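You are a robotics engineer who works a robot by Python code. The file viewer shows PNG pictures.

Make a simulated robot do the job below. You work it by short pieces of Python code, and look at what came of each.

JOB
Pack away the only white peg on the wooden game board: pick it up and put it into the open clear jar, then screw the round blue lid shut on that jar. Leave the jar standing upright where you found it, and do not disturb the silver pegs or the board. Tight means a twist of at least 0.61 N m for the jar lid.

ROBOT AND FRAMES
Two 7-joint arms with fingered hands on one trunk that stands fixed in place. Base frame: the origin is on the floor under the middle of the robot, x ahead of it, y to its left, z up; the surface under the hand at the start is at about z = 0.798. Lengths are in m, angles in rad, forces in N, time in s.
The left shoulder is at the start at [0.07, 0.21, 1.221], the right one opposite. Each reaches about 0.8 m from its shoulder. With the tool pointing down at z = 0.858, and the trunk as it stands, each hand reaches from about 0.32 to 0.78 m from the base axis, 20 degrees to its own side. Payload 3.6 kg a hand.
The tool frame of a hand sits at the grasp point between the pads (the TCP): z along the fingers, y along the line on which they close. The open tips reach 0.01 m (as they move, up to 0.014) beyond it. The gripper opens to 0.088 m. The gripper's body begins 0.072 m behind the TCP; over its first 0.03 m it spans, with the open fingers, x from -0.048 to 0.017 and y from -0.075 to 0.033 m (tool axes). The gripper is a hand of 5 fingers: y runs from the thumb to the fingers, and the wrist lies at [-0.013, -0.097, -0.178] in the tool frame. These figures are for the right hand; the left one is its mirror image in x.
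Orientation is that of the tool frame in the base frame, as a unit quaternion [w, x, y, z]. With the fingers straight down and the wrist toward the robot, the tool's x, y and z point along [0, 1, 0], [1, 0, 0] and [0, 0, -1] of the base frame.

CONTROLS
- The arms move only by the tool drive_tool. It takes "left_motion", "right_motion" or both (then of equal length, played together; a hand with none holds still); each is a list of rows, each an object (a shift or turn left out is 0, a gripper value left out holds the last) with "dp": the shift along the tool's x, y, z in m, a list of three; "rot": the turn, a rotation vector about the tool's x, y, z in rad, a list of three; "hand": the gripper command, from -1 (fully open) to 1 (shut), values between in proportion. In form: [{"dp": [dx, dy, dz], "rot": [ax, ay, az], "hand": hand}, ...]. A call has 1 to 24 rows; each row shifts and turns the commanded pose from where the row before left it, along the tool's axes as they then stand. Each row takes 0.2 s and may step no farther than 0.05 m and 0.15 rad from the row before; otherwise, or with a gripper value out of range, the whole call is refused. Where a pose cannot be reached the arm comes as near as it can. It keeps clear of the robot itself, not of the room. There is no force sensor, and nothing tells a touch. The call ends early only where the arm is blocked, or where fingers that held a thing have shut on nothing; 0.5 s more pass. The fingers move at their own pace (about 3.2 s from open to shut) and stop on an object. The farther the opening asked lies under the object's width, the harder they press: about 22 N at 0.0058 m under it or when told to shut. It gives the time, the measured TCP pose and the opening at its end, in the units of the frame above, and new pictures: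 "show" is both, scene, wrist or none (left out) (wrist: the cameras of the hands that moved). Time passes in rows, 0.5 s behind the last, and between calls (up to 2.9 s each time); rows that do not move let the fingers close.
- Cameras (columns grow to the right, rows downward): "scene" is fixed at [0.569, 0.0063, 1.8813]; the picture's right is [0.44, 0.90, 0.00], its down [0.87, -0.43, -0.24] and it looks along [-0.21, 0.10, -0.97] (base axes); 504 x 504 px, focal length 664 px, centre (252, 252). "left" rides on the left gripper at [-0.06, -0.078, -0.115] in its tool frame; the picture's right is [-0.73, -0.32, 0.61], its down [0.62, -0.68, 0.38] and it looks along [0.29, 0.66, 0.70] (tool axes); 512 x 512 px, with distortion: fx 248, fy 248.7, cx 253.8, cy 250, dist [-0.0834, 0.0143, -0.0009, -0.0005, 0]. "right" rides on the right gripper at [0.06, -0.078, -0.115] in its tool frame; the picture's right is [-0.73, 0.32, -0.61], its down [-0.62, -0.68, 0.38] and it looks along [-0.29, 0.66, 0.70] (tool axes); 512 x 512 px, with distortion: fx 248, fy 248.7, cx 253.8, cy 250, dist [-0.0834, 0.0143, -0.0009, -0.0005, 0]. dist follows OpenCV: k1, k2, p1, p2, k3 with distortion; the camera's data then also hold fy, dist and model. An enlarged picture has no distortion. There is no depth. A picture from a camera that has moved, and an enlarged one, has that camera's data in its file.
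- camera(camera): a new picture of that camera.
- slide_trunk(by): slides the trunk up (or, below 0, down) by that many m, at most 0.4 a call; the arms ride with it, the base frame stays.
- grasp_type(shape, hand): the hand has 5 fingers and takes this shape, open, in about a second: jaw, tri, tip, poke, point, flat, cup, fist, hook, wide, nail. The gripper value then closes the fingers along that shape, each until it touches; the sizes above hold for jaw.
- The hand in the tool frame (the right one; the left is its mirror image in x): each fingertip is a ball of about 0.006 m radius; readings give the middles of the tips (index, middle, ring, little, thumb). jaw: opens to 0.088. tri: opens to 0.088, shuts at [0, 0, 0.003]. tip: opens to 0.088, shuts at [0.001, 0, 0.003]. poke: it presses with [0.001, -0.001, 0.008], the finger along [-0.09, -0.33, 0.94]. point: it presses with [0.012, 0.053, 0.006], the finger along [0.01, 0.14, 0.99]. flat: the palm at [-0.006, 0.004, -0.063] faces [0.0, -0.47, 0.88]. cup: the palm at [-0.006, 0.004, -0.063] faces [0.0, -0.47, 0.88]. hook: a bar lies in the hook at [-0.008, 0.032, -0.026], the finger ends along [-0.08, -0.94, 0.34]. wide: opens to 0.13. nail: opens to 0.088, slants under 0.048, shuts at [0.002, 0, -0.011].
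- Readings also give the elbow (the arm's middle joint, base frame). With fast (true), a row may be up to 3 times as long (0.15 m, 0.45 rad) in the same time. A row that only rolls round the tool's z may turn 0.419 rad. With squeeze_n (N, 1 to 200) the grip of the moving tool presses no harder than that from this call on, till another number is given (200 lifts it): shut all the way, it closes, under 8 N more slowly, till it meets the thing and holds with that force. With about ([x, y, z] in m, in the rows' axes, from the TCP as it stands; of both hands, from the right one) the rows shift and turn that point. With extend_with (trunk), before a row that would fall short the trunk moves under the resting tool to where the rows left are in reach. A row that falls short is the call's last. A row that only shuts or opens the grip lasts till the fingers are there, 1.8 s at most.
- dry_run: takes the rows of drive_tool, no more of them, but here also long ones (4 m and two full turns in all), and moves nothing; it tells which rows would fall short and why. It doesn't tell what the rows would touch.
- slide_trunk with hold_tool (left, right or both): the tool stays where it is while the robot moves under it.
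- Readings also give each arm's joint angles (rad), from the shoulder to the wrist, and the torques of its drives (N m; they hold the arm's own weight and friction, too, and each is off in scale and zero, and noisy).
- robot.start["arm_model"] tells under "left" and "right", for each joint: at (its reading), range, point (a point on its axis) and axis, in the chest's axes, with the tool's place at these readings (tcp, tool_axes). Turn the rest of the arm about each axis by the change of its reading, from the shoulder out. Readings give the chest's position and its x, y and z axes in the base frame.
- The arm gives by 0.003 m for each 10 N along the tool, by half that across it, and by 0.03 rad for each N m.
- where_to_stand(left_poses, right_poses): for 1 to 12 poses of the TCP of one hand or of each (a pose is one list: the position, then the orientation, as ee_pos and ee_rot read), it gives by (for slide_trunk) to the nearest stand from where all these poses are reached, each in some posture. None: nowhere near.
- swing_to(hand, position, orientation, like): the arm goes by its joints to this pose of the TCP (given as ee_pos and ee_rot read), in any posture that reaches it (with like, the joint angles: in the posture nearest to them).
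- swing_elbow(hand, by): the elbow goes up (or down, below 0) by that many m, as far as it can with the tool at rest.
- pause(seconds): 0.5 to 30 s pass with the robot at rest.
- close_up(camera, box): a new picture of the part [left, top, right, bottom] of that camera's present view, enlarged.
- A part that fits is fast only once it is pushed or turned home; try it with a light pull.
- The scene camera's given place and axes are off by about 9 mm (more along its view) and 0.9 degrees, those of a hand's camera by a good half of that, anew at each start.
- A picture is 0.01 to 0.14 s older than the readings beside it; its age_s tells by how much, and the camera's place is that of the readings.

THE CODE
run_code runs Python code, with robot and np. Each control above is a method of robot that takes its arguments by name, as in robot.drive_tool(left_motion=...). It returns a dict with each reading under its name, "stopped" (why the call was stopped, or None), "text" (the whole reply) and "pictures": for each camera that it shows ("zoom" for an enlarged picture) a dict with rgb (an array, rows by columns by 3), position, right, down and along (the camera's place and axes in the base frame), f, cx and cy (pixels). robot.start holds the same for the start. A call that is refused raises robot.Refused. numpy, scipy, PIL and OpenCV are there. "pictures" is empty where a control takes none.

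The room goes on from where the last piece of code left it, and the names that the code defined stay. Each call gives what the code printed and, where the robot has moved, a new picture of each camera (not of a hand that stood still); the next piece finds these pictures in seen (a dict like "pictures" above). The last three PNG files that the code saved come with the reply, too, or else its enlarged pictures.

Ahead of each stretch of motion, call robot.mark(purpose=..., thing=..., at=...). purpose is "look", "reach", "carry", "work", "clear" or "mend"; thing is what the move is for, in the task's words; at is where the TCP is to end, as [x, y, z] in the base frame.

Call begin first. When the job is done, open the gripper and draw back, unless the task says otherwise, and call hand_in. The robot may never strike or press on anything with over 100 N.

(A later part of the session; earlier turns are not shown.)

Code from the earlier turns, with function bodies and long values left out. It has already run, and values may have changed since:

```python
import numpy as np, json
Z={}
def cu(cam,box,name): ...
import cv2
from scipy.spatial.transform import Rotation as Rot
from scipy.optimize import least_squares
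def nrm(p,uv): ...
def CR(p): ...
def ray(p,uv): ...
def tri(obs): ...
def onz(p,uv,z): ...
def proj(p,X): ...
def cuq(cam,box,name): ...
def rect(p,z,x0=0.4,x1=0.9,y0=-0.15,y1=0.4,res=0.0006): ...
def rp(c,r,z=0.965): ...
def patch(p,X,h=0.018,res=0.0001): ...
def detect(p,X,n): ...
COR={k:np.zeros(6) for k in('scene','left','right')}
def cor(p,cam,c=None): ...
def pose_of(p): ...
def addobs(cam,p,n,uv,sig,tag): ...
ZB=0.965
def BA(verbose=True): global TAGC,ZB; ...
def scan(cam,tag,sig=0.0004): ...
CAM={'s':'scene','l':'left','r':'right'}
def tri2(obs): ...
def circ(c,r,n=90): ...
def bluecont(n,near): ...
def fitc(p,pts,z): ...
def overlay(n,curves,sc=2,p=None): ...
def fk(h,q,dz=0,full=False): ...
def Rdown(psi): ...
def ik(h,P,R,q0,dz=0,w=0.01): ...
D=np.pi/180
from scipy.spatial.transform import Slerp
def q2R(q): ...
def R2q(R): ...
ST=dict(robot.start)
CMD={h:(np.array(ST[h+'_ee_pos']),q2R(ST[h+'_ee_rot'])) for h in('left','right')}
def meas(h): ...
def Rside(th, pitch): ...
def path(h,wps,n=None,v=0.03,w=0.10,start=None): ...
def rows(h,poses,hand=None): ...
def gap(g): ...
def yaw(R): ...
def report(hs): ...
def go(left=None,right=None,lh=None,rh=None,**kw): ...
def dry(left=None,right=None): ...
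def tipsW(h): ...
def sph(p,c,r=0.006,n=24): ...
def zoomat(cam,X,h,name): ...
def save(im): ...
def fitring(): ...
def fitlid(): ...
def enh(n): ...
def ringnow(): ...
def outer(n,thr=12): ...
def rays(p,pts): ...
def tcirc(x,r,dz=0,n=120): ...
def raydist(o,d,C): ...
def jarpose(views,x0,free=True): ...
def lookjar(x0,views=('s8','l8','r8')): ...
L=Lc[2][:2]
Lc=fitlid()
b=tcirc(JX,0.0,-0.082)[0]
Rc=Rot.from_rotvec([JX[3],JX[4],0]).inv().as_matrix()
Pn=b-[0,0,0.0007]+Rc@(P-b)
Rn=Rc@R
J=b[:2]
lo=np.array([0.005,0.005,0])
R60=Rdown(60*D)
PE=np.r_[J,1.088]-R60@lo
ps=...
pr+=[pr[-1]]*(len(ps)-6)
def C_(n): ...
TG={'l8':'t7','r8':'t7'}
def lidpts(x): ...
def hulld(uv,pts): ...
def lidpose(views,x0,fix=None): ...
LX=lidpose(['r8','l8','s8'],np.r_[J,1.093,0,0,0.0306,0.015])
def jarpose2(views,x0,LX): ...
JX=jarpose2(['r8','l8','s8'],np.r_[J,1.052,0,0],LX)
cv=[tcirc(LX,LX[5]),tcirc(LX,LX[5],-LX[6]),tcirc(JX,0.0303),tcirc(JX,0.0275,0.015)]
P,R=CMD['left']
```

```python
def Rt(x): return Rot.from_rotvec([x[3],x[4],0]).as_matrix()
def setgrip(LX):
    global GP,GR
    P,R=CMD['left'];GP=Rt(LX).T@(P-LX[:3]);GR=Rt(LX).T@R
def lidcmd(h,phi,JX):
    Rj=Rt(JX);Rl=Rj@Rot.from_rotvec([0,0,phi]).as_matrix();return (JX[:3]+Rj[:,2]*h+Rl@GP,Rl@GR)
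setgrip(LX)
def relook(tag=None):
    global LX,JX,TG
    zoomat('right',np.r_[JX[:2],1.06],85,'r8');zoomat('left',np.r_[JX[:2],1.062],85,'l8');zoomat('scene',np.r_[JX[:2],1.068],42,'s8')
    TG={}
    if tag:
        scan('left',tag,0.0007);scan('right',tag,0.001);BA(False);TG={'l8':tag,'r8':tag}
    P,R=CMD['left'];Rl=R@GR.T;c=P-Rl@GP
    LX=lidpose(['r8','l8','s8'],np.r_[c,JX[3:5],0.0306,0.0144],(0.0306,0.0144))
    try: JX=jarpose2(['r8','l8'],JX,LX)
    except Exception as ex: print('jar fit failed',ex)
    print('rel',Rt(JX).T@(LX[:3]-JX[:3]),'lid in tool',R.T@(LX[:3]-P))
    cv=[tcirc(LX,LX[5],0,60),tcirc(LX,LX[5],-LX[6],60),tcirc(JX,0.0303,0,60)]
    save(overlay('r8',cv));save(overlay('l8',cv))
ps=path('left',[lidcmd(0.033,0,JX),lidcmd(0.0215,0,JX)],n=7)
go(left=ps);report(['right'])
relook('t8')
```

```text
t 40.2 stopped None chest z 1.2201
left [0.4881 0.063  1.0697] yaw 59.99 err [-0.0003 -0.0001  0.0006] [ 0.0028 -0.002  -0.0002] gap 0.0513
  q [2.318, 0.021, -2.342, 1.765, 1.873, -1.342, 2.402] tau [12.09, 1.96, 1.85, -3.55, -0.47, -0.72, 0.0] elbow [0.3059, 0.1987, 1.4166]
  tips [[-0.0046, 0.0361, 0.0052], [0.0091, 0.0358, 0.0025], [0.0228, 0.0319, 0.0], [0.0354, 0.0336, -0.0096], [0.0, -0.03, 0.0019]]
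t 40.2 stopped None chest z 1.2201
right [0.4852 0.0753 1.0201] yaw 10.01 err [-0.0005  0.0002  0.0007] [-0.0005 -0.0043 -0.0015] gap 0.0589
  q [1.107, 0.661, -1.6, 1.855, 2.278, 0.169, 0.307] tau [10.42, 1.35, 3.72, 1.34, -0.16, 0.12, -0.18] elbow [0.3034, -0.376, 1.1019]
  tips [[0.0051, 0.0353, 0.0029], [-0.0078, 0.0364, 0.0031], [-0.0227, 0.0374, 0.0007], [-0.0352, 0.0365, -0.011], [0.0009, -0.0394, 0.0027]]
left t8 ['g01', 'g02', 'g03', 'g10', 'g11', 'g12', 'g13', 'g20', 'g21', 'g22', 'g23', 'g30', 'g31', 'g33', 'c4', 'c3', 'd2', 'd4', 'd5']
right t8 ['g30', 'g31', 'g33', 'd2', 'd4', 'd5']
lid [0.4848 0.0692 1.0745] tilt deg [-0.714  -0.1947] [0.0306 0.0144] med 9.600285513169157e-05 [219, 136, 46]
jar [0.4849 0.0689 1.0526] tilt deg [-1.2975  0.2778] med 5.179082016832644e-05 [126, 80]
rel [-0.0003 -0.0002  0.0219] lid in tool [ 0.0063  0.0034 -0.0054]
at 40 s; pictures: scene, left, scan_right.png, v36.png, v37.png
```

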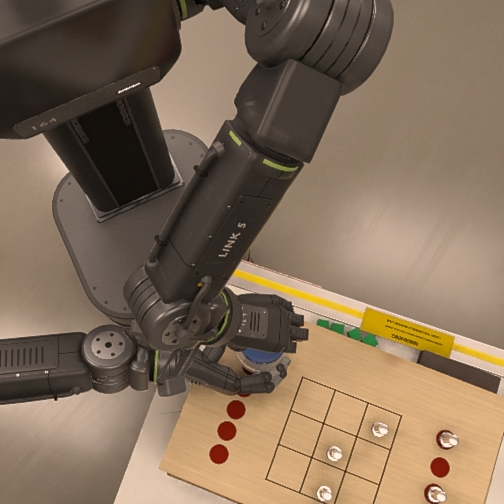

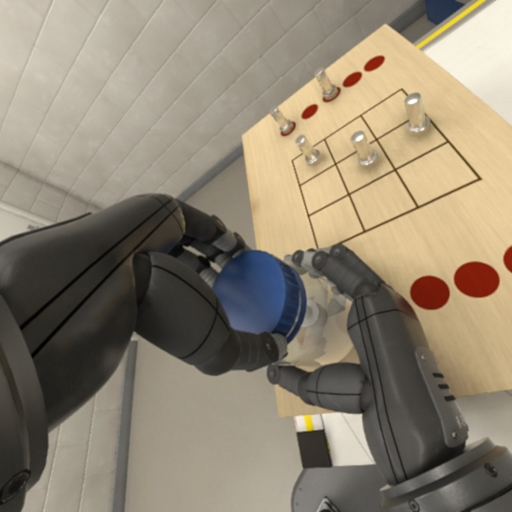

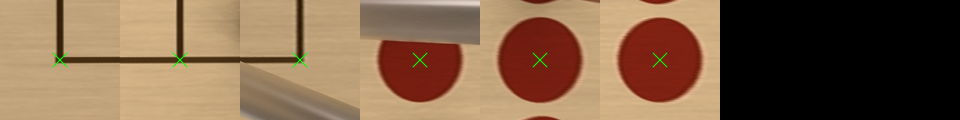

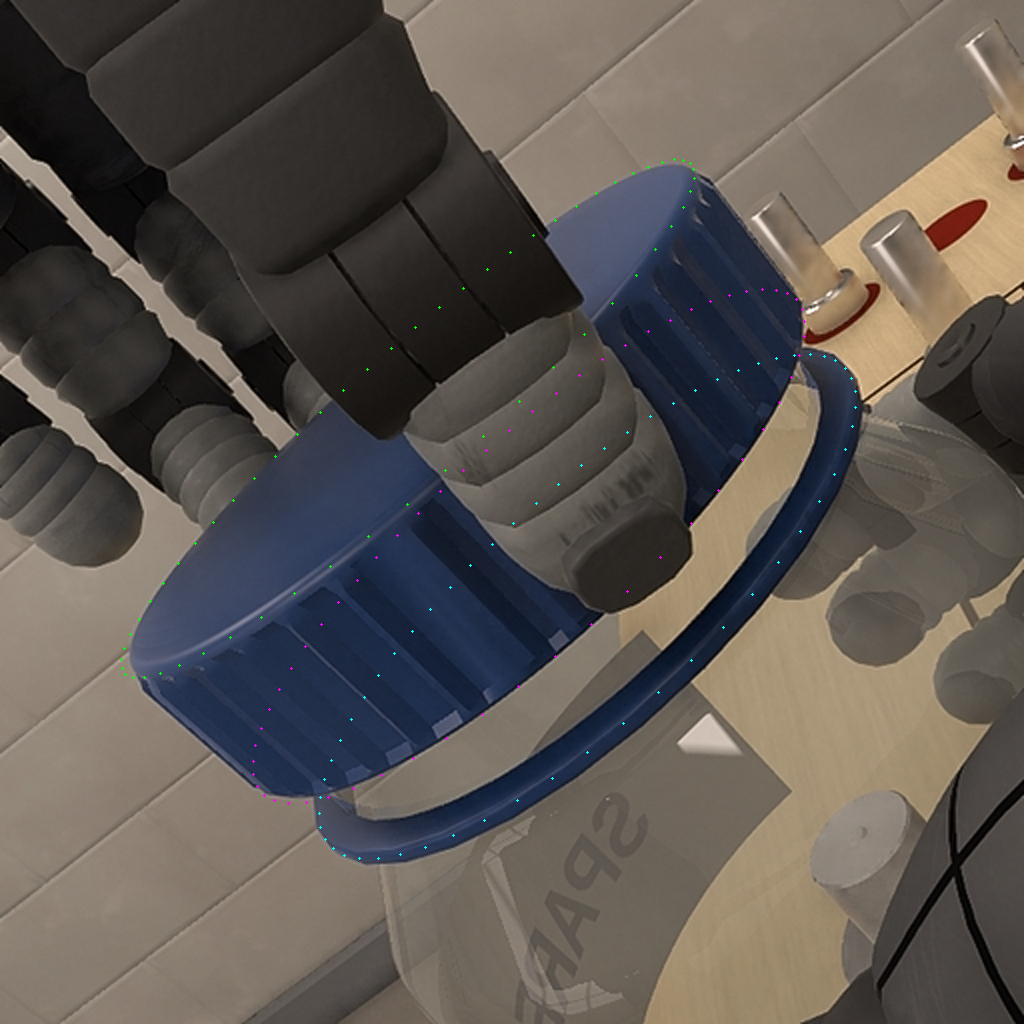

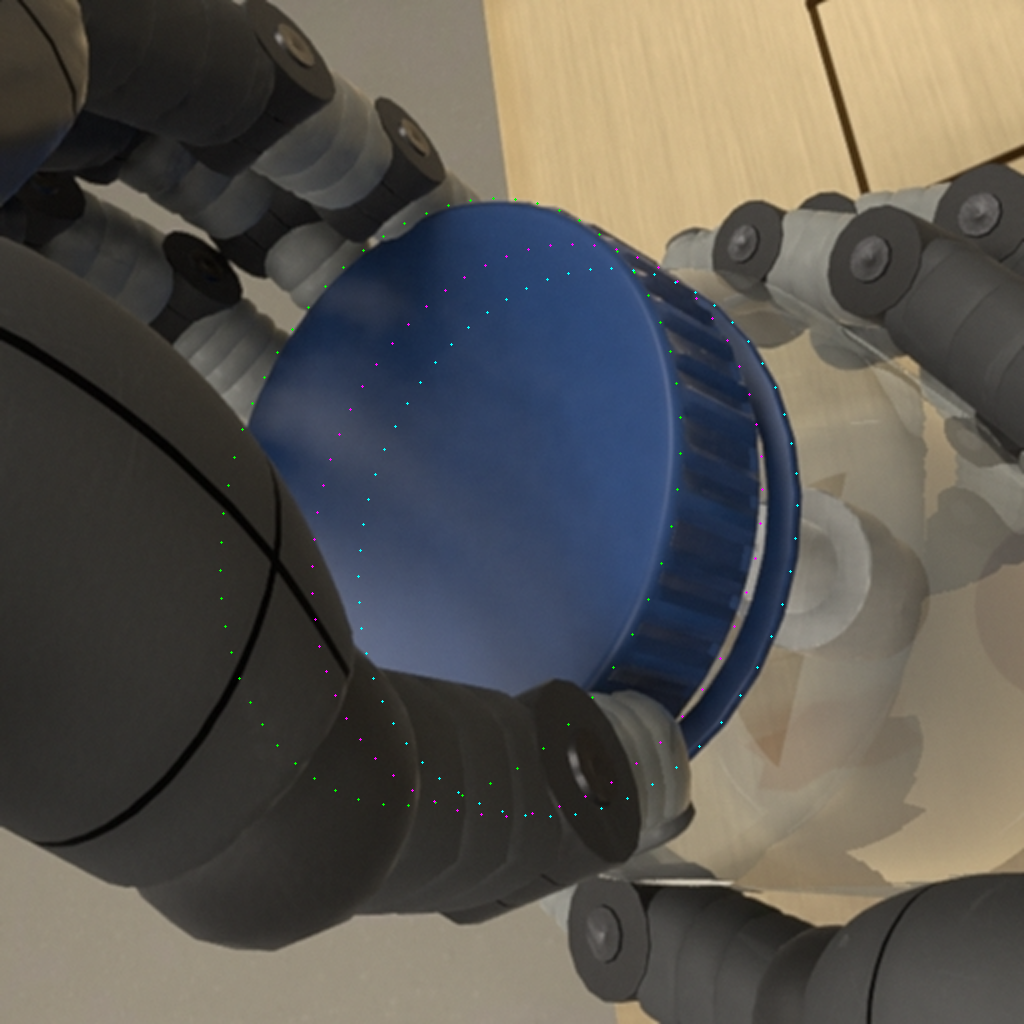

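```python
AX=np.r_[0.4853,0.0686,1.0523,-0.4*D,0.1*D]
def jac(h,q):
    q=np.array(q);p,r=fk(h,q);Jm=[]
    for i in range(7):
        d=np.zeros(7);d[i]=1e-4;p2,r2=fk(h,q+d);Jm.append(np.r_[p2-p,Rot.from_matrix(r2@np.linalg.inv(r)).as_rotvec()]/1e-4)
    return np.array(Jm)
print(jac('left',ST['left_joint angles']));print(jac('right',ST['right_joint angles']))
go(left=path('left',[lidcmd(0.019,0,AX)],n=2));report(['right'])
relook('t9')
```

```text
[[ 0.15    0.      0.4154  0.0002 -1.     -0.    ]
 [ 0.1073  0.2028  0.0994 -0.6796 -0.0002  0.7336]
 [-0.0962 -0.3923  0.116  -0.7334 -0.0211 -0.6795]
 [-0.3103  0.0693 -0.1858  0.4765  0.697  -0.5359]
 [-0.1751 -0.0253 -0.0652 -0.3342  0.7074  0.6228]
 [ 0.0469 -0.1858 -0.066  -0.9181 -0.0952 -0.3847]
 [ 0.0309 -0.0061  0.0069 -0.2831 -0.5217  0.8048]]
[[ 0.2001  0.      0.4136  0.0002 -1.     -0.    ]
 [ 0.2559 -0.4595 -0.1279 -0.4473 -0.0001 -0.8944]
 [ 0.2238 -0.0048  0.4559  0.7062 -0.6137 -0.3531]
 [-0.4019  0.1992  0.2049  0.4632  0.0232  0.886 ]
 [ 0.0218 -0.0075 -0.0002  0.316   0.9296 -0.1895]
 [ 0.1763 -0.0535  0.0821  0.3285 -0.2947 -0.8974]
 [ 0.0093 -0.0007  0.0308  0.4613  0.8791 -0.1199]]
t 40.9 stopped None chest z 1.2202
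left [0.4873 0.0636 1.0693] yaw 59.99 err [-0.0008  0.0002  0.0027] [ 0.0013 -0.0015 -0.0002] gap 0.0515
  q [2.316, 0.021, -2.342, 1.766, 1.871, -1.342, 2.405] tau [10.84, 2.67, 1.04, -2.48, -0.2, -0.43, -0.01] elbow [0.3106, 0.1989, 1.4129]
  tips [[-0.0046, 0.0361, 0.0052], [0.0091, 0.0358, 0.0025], [0.0228, 0.0319, 0.0], [0.0354, 0.0336, -0.0096], [0.0, -0.03, 0.0019]]
t 40.9 stopped None chest z 1.2202
right [0.485  0.0754 1.0199] yaw 10.01 err [-0.0007  0.0003  0.0005] [-0.0005 -0.0043 -0.0015] gap 0.0589
  q [1.107, 0.66, -1.6, 1.855, 2.278, 0.168, 0.309] tau [9.91, 1.46, 4.69, 1.28, -0.22, 0.32, -0.23] elbow [0.3034, -0.376, 1.1019]
  tips [[0.0047, 0.0356, 0.0024], [-0.0078, 0.0364, 0.0031], [-0.0227, 0.0374, 0.0007], [-0.0352, 0.0365, -0.011], [0.0009, -0.0394, 0.0027]]
left t9 ['g01', 'g02', 'g03', 'g10', 'g11', 'g12', 'g13', 'g20', 'g21', 'g22', 'g23', 'g30', 'g31', 'g33', 'c4', 'c3', 'd2', 'd4', 'd5']
right t9 ['g30', 'g31', 'g33', 'd2', 'd4', 'd5']
lid [0.4854 0.0702 1.0708] tilt deg [ 6.0857 -1.4952] [0.0305 0.0144] med 0.00016391512944719788 [167, 136, 41]
jar [0.4851 0.0692 1.0528] tilt deg [0.1914 0.2833] med 6.967340276621442e-05 [116, 76]
rel [0.0002 0.0011 0.018 ] lid in tool [ 0.0058  0.0045 -0.0041]
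at 41 s; pictures: scene, scan_right.png, v38.png, v39.png
```

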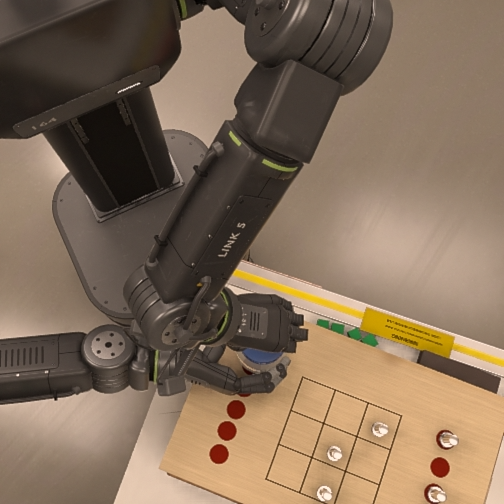

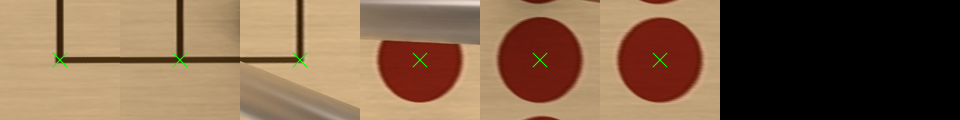

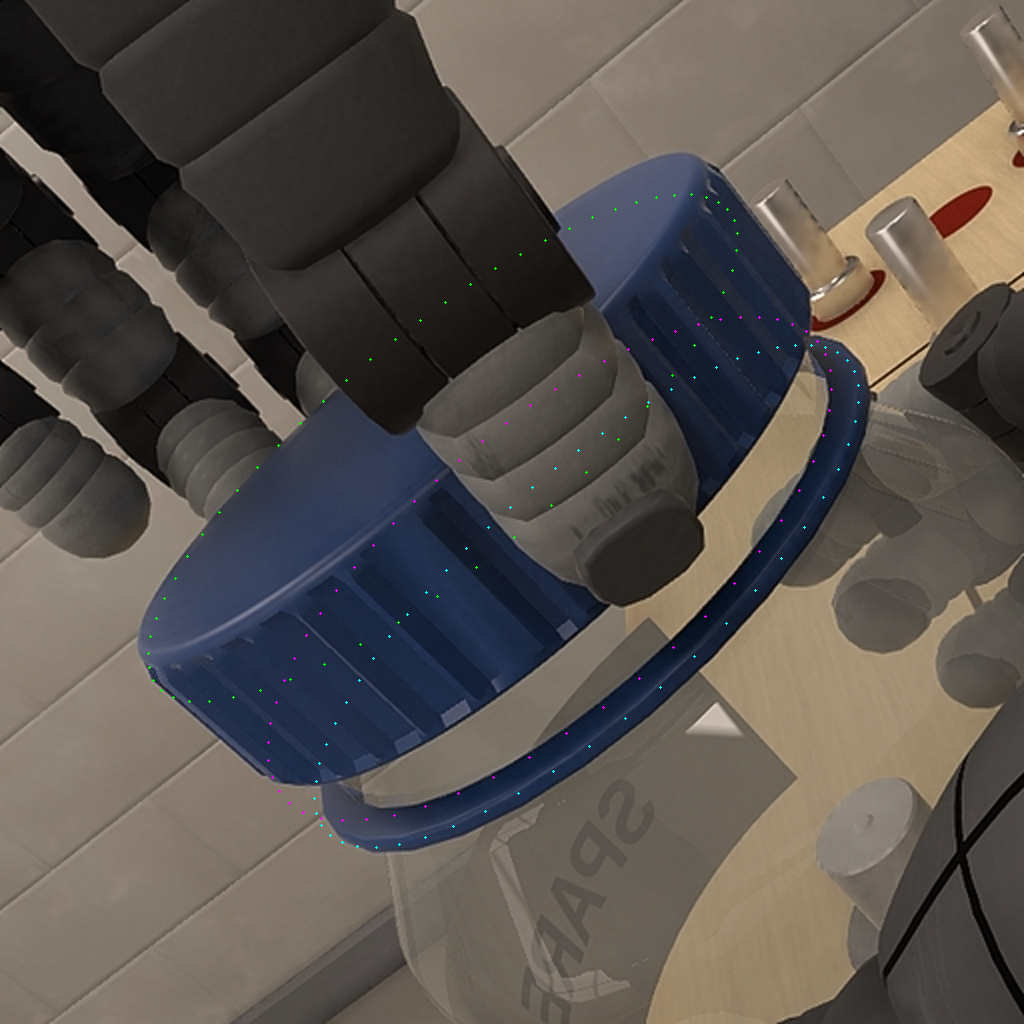

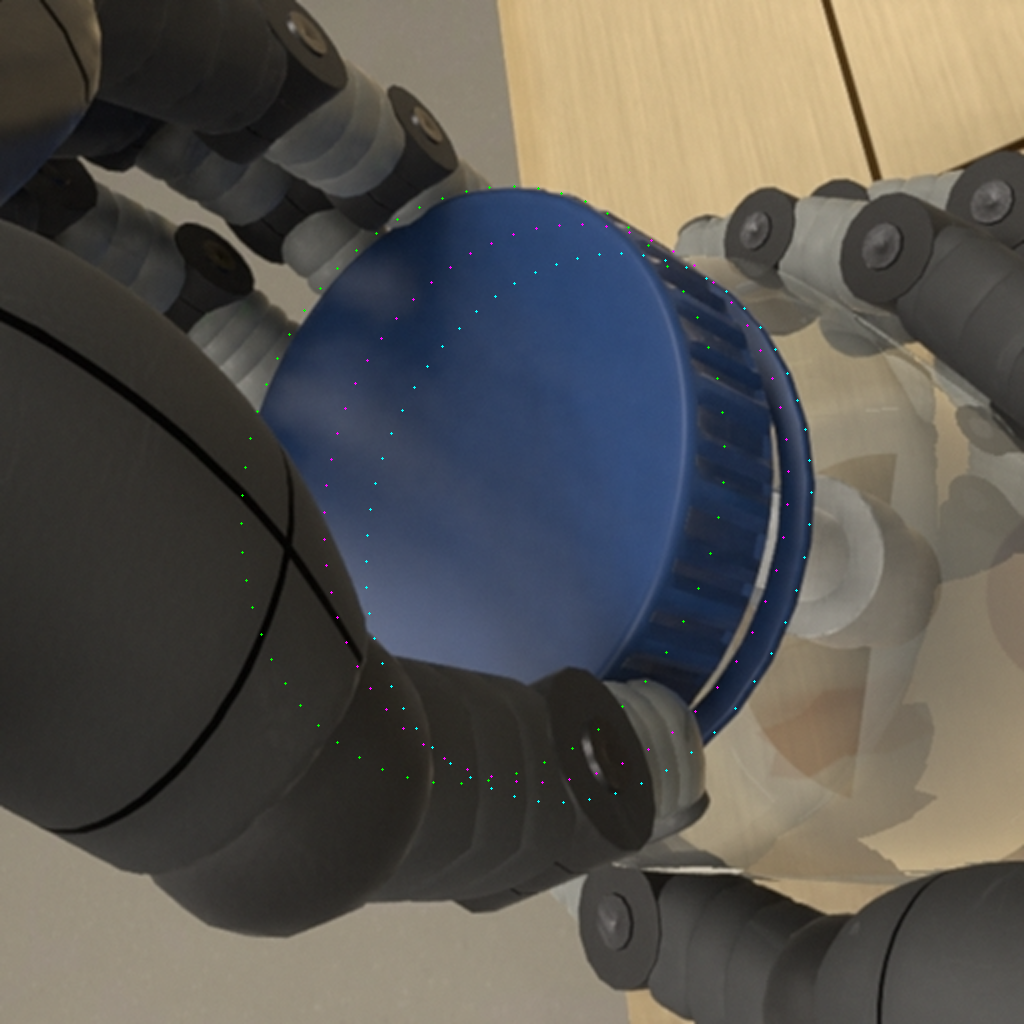

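```python
def twist(h0,h1,p0,p1,n):
    k=np.arange(n)+.5;vel=np.minimum(1,np.minimum(k,n-k)/2.0);u=np.cumsum(vel)/vel.sum()
    return [lidcmd(h0+(h1-h0)*t,(p0+(p1-p0)*t)*D,AX) for t in u]
def relook(tag=None,h=0.02):
    global LX,JX,TG
    cuq('right',[135,160,305,330],'r8');zoomat('left',np.r_[AX[:2],1.062],85,'l8');zoomat('scene',np.r_[AX[:2],1.068],42,'s8')
    TG={}
    if tag:
        scan('left',tag,0.0007);scan('right',tag,0.001);BA(False);TG={'l8':tag,'r8':tag}
    LX=lidpose(['r8','l8','s8'],np.r_[AX[:2],AX[2]+h,AX[3:5],0.0306,0.0144],(0.0306,0.0144))
    try: JX=jarpose2(['r8','l8'],AX,LX)
    except Exception as ex: print('jar fit failed',ex)
    P,R=CMD['left'];print('rel',Rt(JX).T@(LX[:3]-JX[:3]),'lid in tool',R.T@(LX[:3]-P))
    cv=[tcirc(LX,LX[5],0,60),tcirc(LX,LX[5],-LX[6],60),tcirc(JX,0.0303,0,60)]
    save(overlay('r8',cv));save(overlay('l8',cv))
ps=twist(0.0195,0.0175,0,-185,24)
dry(left=ps)
robot.mark(purpose='work',thing='blue lid',at=[float(a) for a in ps[-1][0]])
go(left=ps);report(['right'])
relook('t10',0.02)
```

```text
every row is in reach
left fingertips at the last pose, as now bent (base frame): [[0.458, 0.048, 1.06], [0.47, 0.04, 1.062], [0.483, 0.035, 1.066], [0.493, 0.026, 1.076], [0.5, 0.098, 1.063]]
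t 46.1 stopped None chest z 1.2214
left [0.4832 0.0744 1.0668] yaw -124.69 err [0.0002 0.0002 0.0018] [-0.0016 -0.0041  0.0053] gap 0.0516
  q [1.752, 0.595, -1.763, 1.508, 2.358, -1.309, -1.407] tau [11.85, -1.84, 4.75, -0.42, 0.38, -0.36, -0.02] elbow [0.3342, 0.3596, 1.267]
  tips [[-0.0044, 0.0363, 0.0047], [0.0091, 0.0367, 0.0032], [0.0233, 0.0322, 0.0001], [0.0354, 0.0336, -0.0096], [0.0, -0.03, 0.0019]]
t 46.1 stopped None chest z 1.2214
right [0.4844 0.0755 1.0197] yaw 9.95 err [-0.0013  0.0004  0.0003] [ 0.0003 -0.0033 -0.0025] gap 0.0589
  q [1.107, 0.663, -1.602, 1.859, 2.276, 0.173, 0.309] tau [10.95, 1.54, 3.92, 1.3, -0.21, 0.45, -0.2] elbow [0.3034, -0.376, 1.1019]
  tips [[0.0057, 0.0358, 0.0029], [-0.0089, 0.0365, 0.0029], [-0.0233, 0.0382, 0.0012], [-0.0352, 0.037, -0.0107], [0.0009, -0.0394, 0.0027]]
left t10 ['g00', 'g01', 'g10', 'g11', 'g20', 'g21', 'g30', 'g31']
right t10 ['g30', 'g31']
Traceback (most recent call last):
  File "code36", line 20, in <module>
    relook('t10',0.02)
    ~~~~~~^^^^^^^^^^^^
  File "code36", line 10, in relook
    LX=lidpose(['r8','l8','s8'],np.r_[AX[:2],AX[2]+h,AX[3:5],0.0306,0.0144],(0.0306,0.0144))
  File "code33", line 12, in lidpose
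    data=[(C_(n),np.vstack(outer(n))[::3]) for n in views]
                 ~~~~~~~~~^^^^^^^^^^
ValueError: need at least one array to concatenate
at 46 s; pictures: scene, left, scan_left.png, scan_right.png
```

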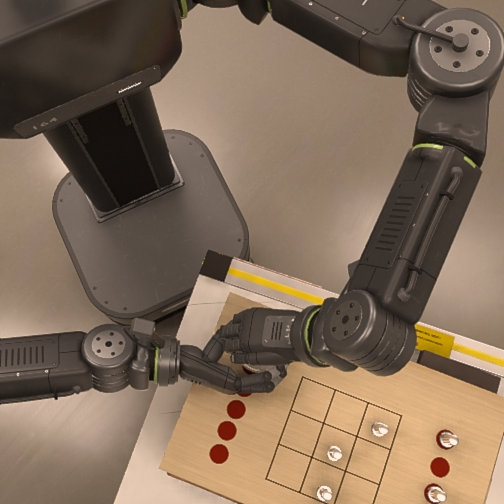

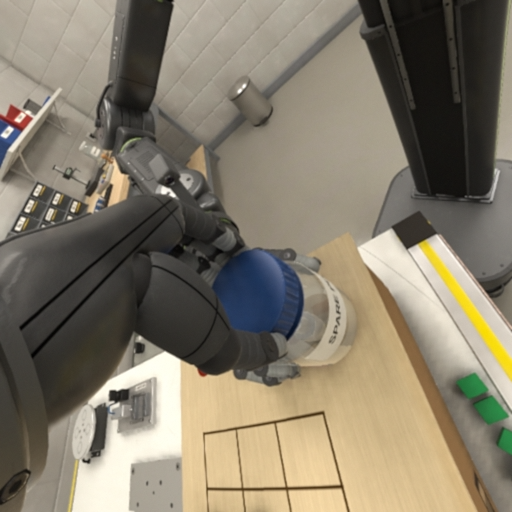

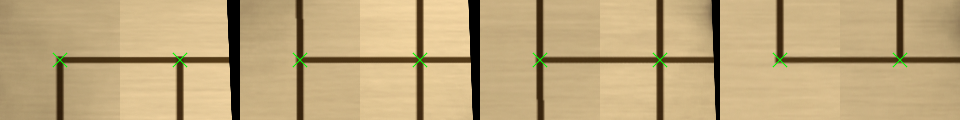

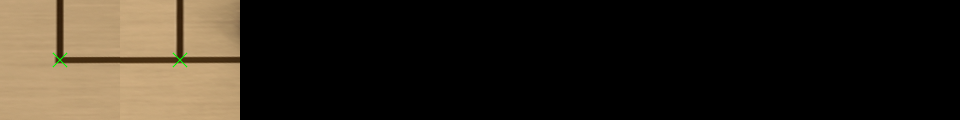

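```python
def fits(h):
    global LX,JX
    try:
        LX=lidpose(['r8','l8'],np.r_[AX[:2],AX[2]+h,AX[3:5],0.0306,0.0144],(0.0306,0.0144))
        JX=jarpose2(['r8','l8'],AX,LX)
    except Exception as ex: print('fit failed',ex)
    P,R=CMD['left'];print('rel',Rt(JX).T@(LX[:3]-JX[:3]),'lid in tool',R.T@(LX[:3]-P))
    cv=[tcirc(LX,LX[5],0,60),tcirc(LX,LX[5],-LX[6],60),tcirc(JX,0.0303,0,60)]
    save(overlay('r8',cv));save(overlay('l8',cv))
def relook(tag=None,h=0.02):
    global TG
    cuq('right',[135,160,305,330],'r8');zoomat('left',np.r_[AX[:2],1.062],85,'l8');TG={}
    if tag:
        Z['r'+tag]=Z['r8'];Z['l'+tag]=Z['l8']
        scan('left',tag,0.0007);scan('right',tag,0.001);BA(False);TG={'l8':tag,'r8':tag}
    fits(h)
fits(0.02)
```

```text
lid [0.4848 0.0694 1.0713] tilt deg [-1.1479  0.6367] [0.0306 0.0144] med 0.0001421454977062602 [106, 93]
jar [0.4848 0.0692 1.0519] tilt deg [-0.5309  0.3315] med 5.22247231965767e-05 [124, 75]
rel [-0.0001  0.      0.0194] lid in tool [ 0.0044  0.0029 -0.0062]
at 46 s; pictures: v40.png, v41.png
```

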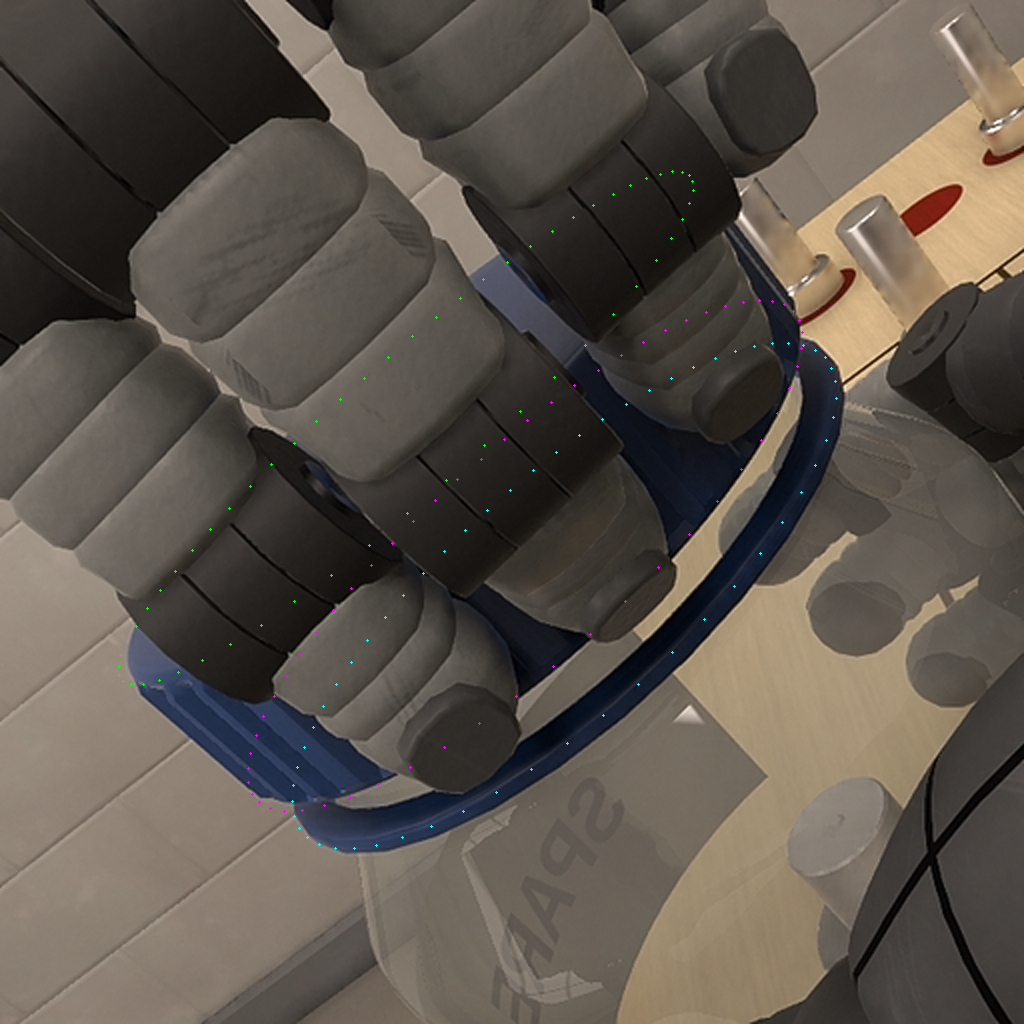

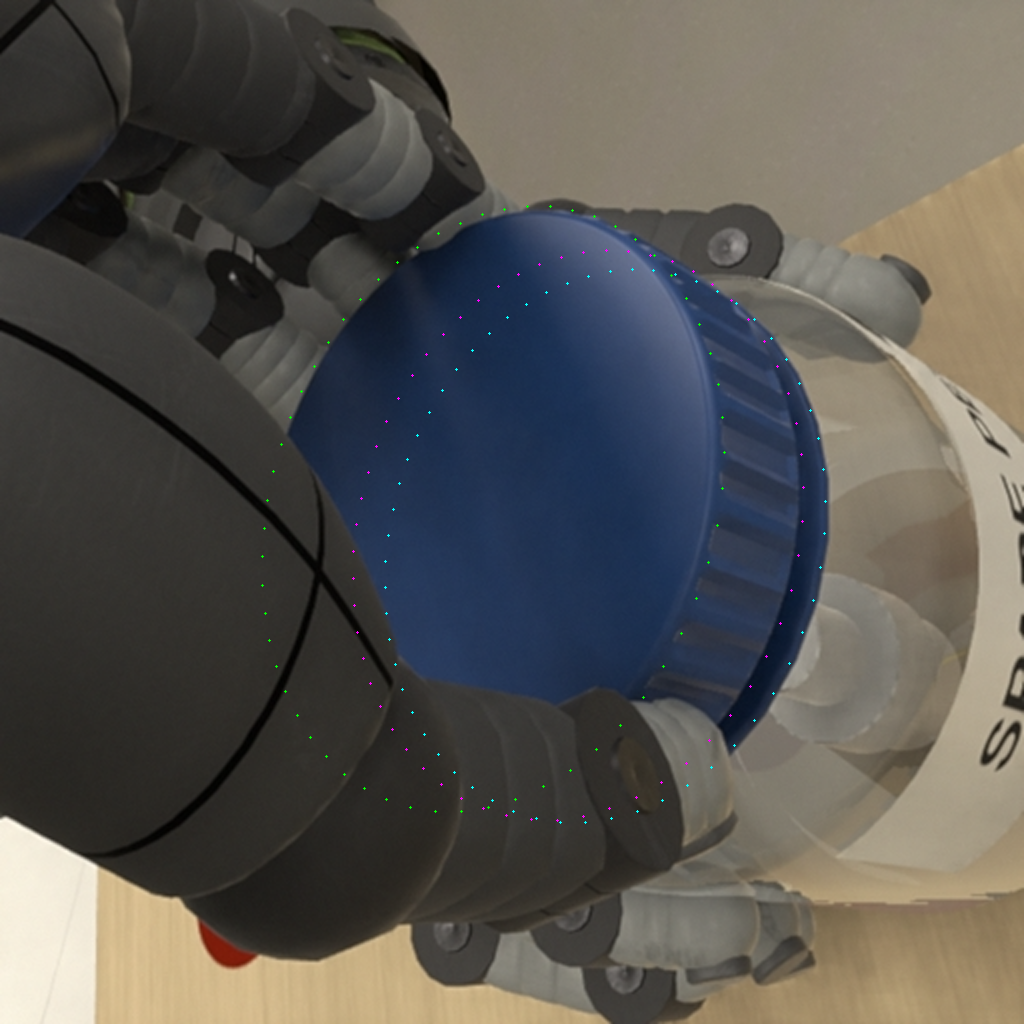

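```python
def regrip(h_old,h_new,p_old,p_new,n):
    global GP,GR
    GP0,GR0=GP.copy(),GR.copy();GR1=Rdown(60*D);GP1=-GR1@np.array([0.005,0.003,-0.0046])
    k=np.arange(n)+.5;vel=np.minimum(1,np.minimum(k,n-k)/1.5);u=np.cumsum(vel)/vel.sum();sl=Slerp([0,1],Rot.from_matrix([GR0,GR1]));ps=[]
    for t in np.clip(u,0,1):
        GP=GP0+(GP1-GP0)*t;GR=sl(t).as_matrix();ps.append(lidcmd(h_old+(h_new-h_old)*min(1,3*t),(p_old+(p_new-p_old)*t)*D,AX))
    return ps
go(left=[CMD['left']],lh=gap(0.078))
ps=regrip(0.0175,0.0192,-185,0,24)
robot.mark(purpose='work',thing='blue lid',at=[float(a) for a in ps[-1][0]])
go(left=ps);report(['right'])
TAU_FREE={h:ST[h+'_joint torques'] for h in('left','right')}
relook('t11',0.0194)
```

```text
t 47.8 stopped None chest z 1.2213
left [0.4827 0.0743 1.0648] yaw -124.92 err [-0.0003  0.0001 -0.0002] [-0.0028 -0.0016  0.0014] gap 0.0793
  q [1.751, 0.595, -1.765, 1.51, 2.358, -1.311, -1.41] tau [14.37, -1.04, 5.96, -1.22, 0.47, 0.12, 0.01] elbow [0.339, 0.3588, 1.2631]
  tips [[-0.0044, 0.0473, 0.0037], [0.0098, 0.0452, 0.0026], [0.0233, 0.0453, -0.0001], [0.0356, 0.0455, -0.0135], [0.0005, -0.0458, 0.0014]]
t 53.2 stopped None chest z 1.2211
left [0.4882 0.0631 1.0665] yaw 59.62 err [ 0.     -0.0005 -0.0004] [-0.0022  0.0028 -0.0066] gap 0.0792
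  q [2.286, 0.058, -2.306, 1.787, 1.812, -1.367, 2.443] tau [11.95, 1.23, 3.25, -3.68, -0.4, -0.33, 0.05] elbow [0.3155, 0.2065, 1.4091]
  tips [[-0.0045, 0.045, 0.0036], [0.0098, 0.0452, 0.0026], [0.0233, 0.0453, -0.0001], [0.0356, 0.0455, -0.0135], [0.0005, -0.0458, 0.0014]]
t 53.2 stopped None chest z 1.2211
right [0.4849 0.0736 1.0213] yaw 10.0 err [-0.0008 -0.0015  0.0019] [ 0.0013 -0.0021 -0.0017] gap 0.0592
  q [1.107, 0.663, -1.599, 1.857, 2.274, 0.168, 0.311] tau [10.02, 0.73, 3.71, 1.83, -0.25, 0.12, -0.23] elbow [0.3034, -0.376, 1.1019]
  tips [[0.005, 0.0364, 0.0024], [-0.0089, 0.0365, 0.0029], [-0.0224, 0.0381, 0.0004], [-0.0352, 0.037, -0.0107], [0.0007, -0.0385, 0.0029]]
left t11 ['g01', 'g02', 'g03', 'g10', 'g11', 'g12', 'g13', 'g20', 'g21', 'g22', 'g23', 'g30', 'g31', 'g33', 'c4', 'c3', 'd2', 'd4', 'd5']
right t11 ['g30', 'g31', 'g33', 'd2', 'd4', 'd5']
lid [0.4853 0.0665 1.0716] tilt deg [ 3.2595 -1.2482] [0.0315 0.0144] med 0.00018384696474631467 [162, 152]
jar [0.4854 0.0687 1.0522] tilt deg [-0.9938  0.4426] med 3.8860932926417024e-05 [89]
rel [-0.0003 -0.0025  0.0193] lid in tool [ 0.0039  0.0011 -0.0047]
at 53 s; pictures: scene, left, scan_right.png, v42.png, v43.png
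```

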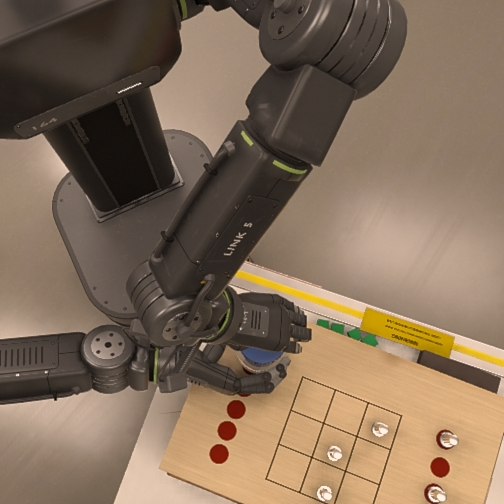

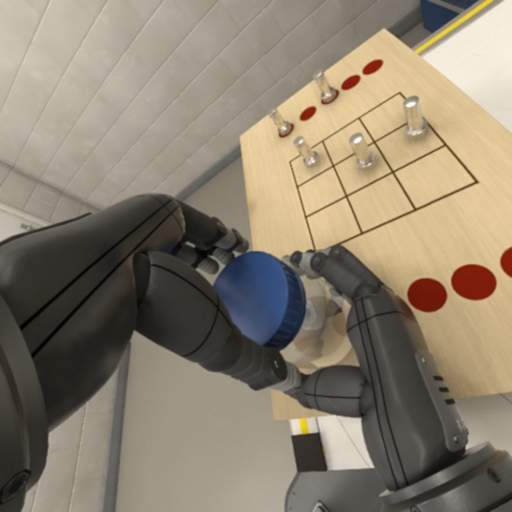

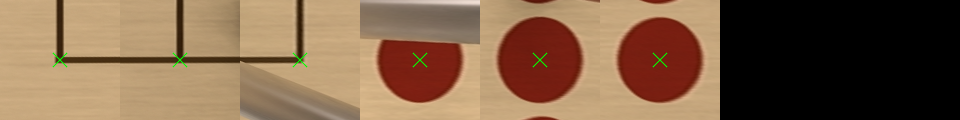

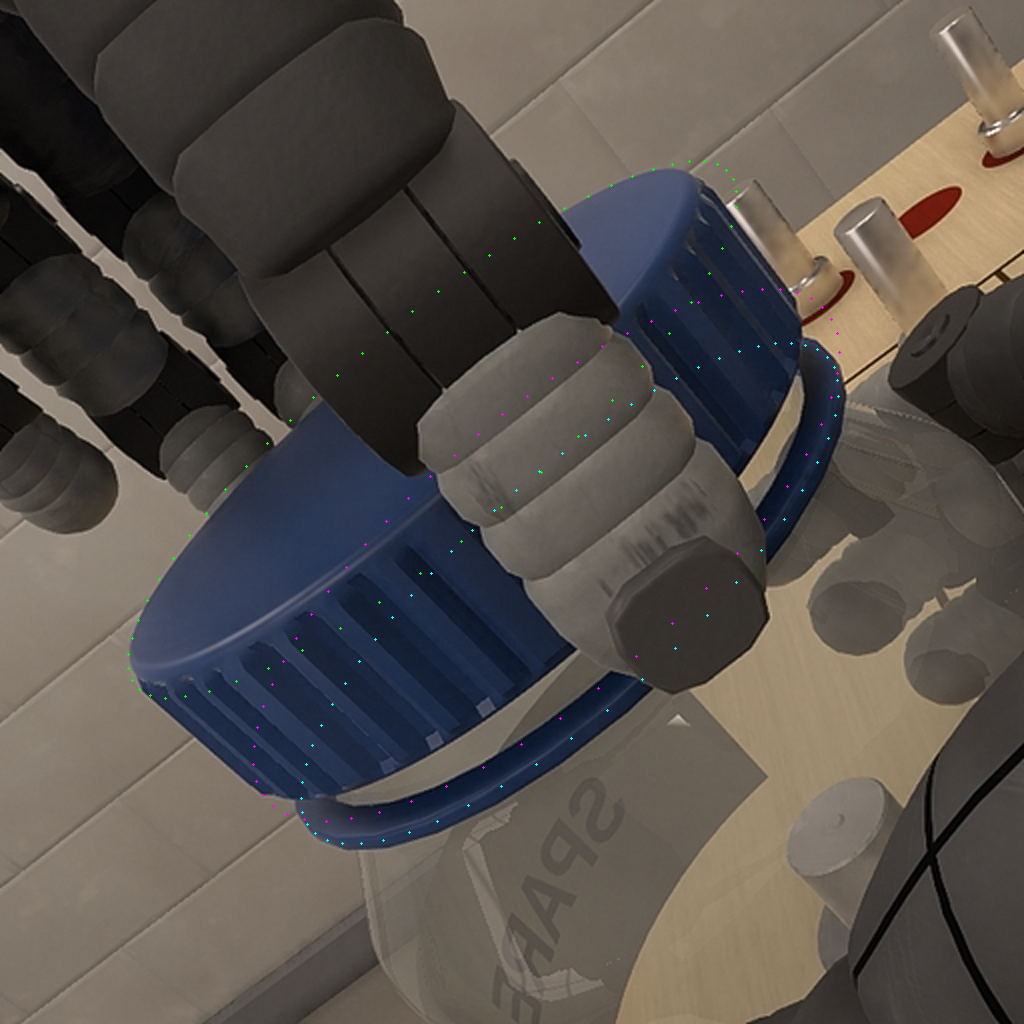

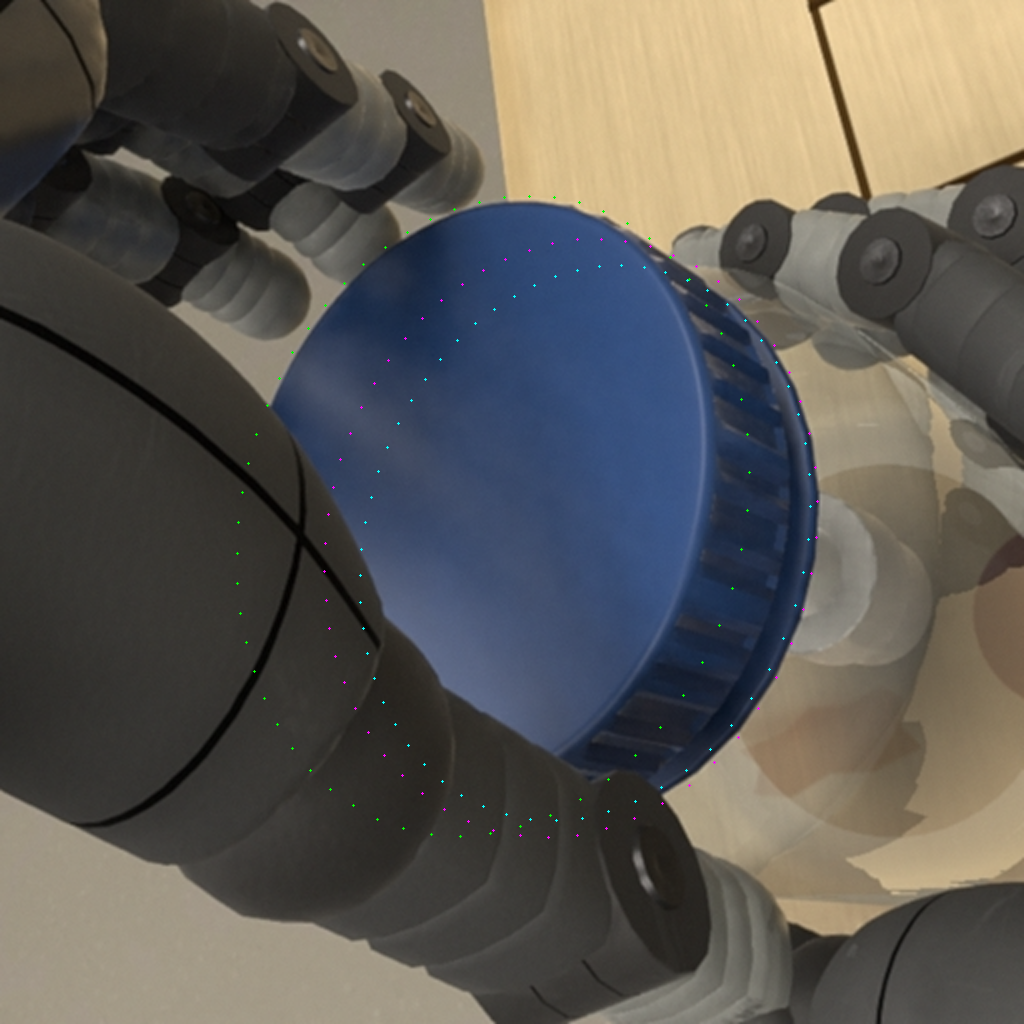

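```python
ps=twist(0.0192,0.0175,0,-100,14)
robot.mark(purpose='work',thing='blue lid',at=[float(a) for a in ps[-1][0]])
go(left=[CMD['left']]+ps,lh=1.0);report(['right'])
def view2(tag):
    cuq('right',[135,170,325,360],'r'+tag);cuq('left',[190,210,360,380],'l'+tag)
    save(np.hstack([cv2.resize(Z['r'+tag]['rgb'],(800,800)),cv2.resize(Z['l'+tag]['rgb'],(800,800))]))
view2('u1')
```

```text
t 57.9 stopped None chest z 1.2216
left [0.4817 0.0672 1.0656] yaw -38.41 err [0.0019 0.0004 0.0004] [0.0017 0.0003 0.0278] gap 0.0523
  q [2.161, 0.677, -2.185, 2.098, 1.346, -0.665, 0.883] tau [11.15, -2.51, 6.09, -0.66, -0.43, 0.76, -0.66] elbow [0.2898, 0.3846, 1.347]
  tips [[-0.0037, 0.0382, 0.0052], [0.0119, 0.0365, 0.0039], [0.0237, 0.0326, -0.001], [0.036, 0.0362, -0.0102], [-0.0075, -0.0271, 0.0032]]
t 57.9 stopped None chest z 1.2216
right [0.4875 0.0736 1.018 ] yaw 8.59 err [ 0.0018 -0.0015 -0.0014] [-0.0028 -0.0077 -0.0264] gap 0.0601
  q [1.126, 0.665, -1.634, 1.869, 2.295, 0.218, 0.298] tau [10.13, 0.41, 3.0, 1.41, -0.18, -0.57, -0.23] elbow [0.3034, -0.3735, 1.1094]
  tips [[0.005, 0.0364, 0.0024], [-0.0099, 0.036, 0.0013], [-0.023, 0.0366, -0.0009], [-0.0352, 0.037, -0.0107], [0.0021, -0.0392, 0.0016]]
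at 58 s; pictures: scene, left, v44.png
```

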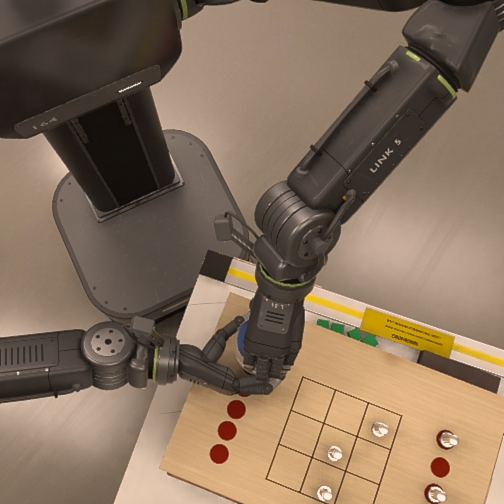

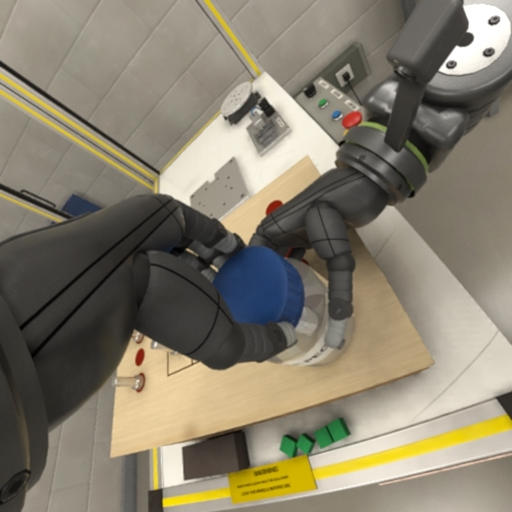

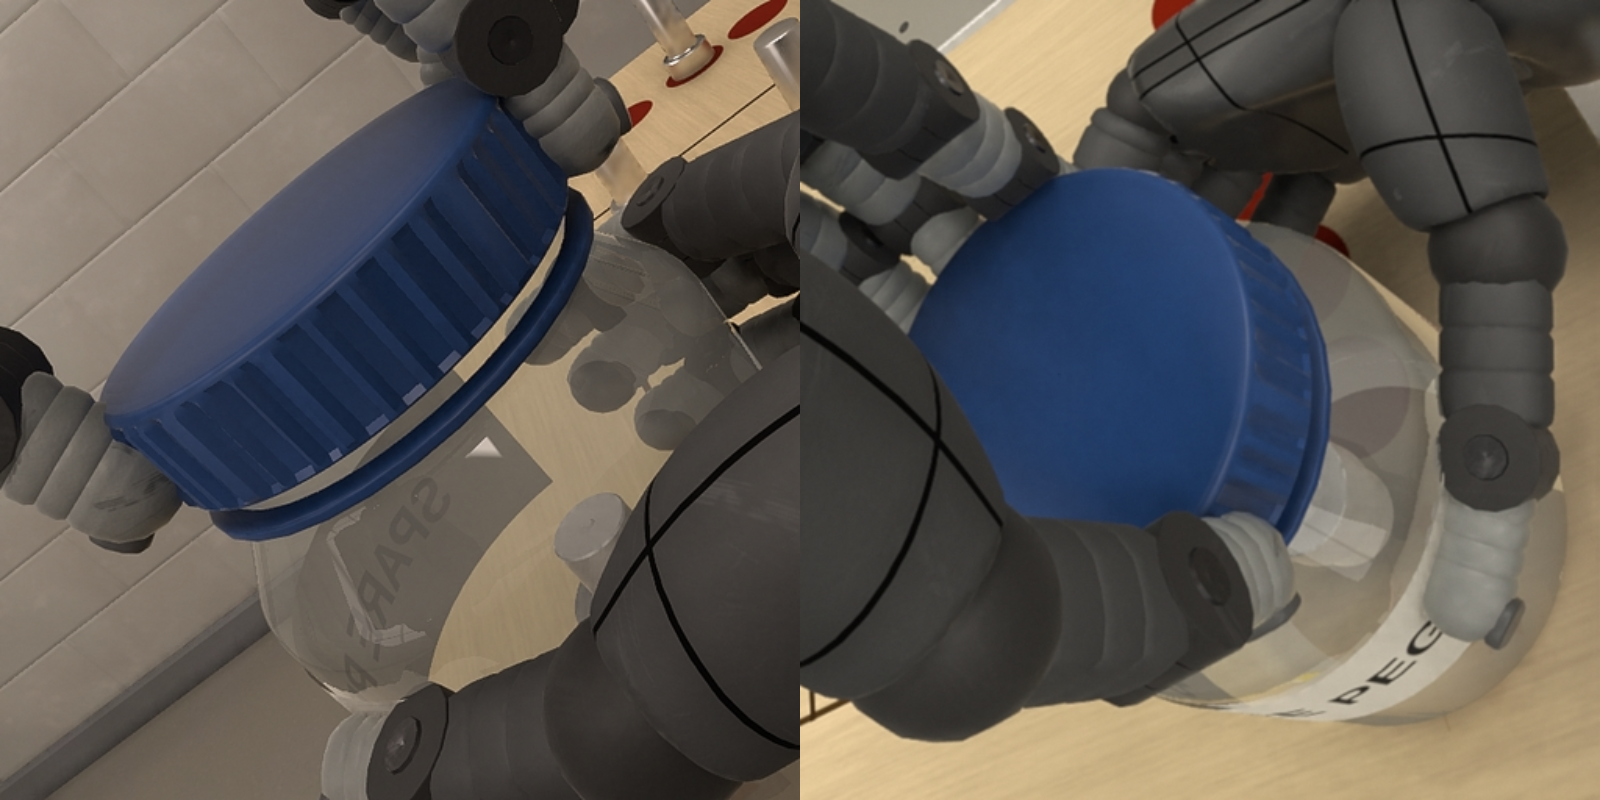

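```python
Jm=jac('right',ST['right_joint angles']);dt=np.array(ST['right_joint torques'])-TAU_FREE['right']
w=1/np.array([.5,.5,.4,.4,.08,.08,.06])
A=np.vstack([Jm*w[:,None],np.diag([.1,.1,.1,2,2,.3])]);x=np.linalg.lstsq(A,np.r_[dt*w,np.zeros(6)],rcond=None)[0]
r_=meas('right')[0]-AX[:3];print(x,'Mz about jar axis',x[5]+np.cross(r_,x[:3])[2],np.sqrt(np.diag(np.linalg.inv(A.T@A))))
print(jac('left',ST['left_joint angles'])[6])
cuq('right',[225,175,311,261],'ra');cuq('right',[135,240,221,326],'rb');save(np.hstack([overlay('ra',[],1),overlay('rb',[],1)]))
print(tipsW('left')-AX[:3])
```

```text
[ 2.9532  0.7581 -1.3222 -0.1385  0.2457  1.0418] Mz about jar axis 1.0287376736118745 [1.6453 1.5889 1.1322 0.372  0.143  0.3423]
[-0.0106 -0.0294  0.0078 -0.4729  0.3804  0.7947]
[[ 0.024  -0.0281  0.0082]
 [ 0.0324 -0.0148  0.0094]
 [ 0.0367 -0.0031  0.0142]
 [ 0.0472  0.0044  0.0234]
 [-0.0295  0.0095  0.0101]]
at 58 s; pictures: v45.png
```

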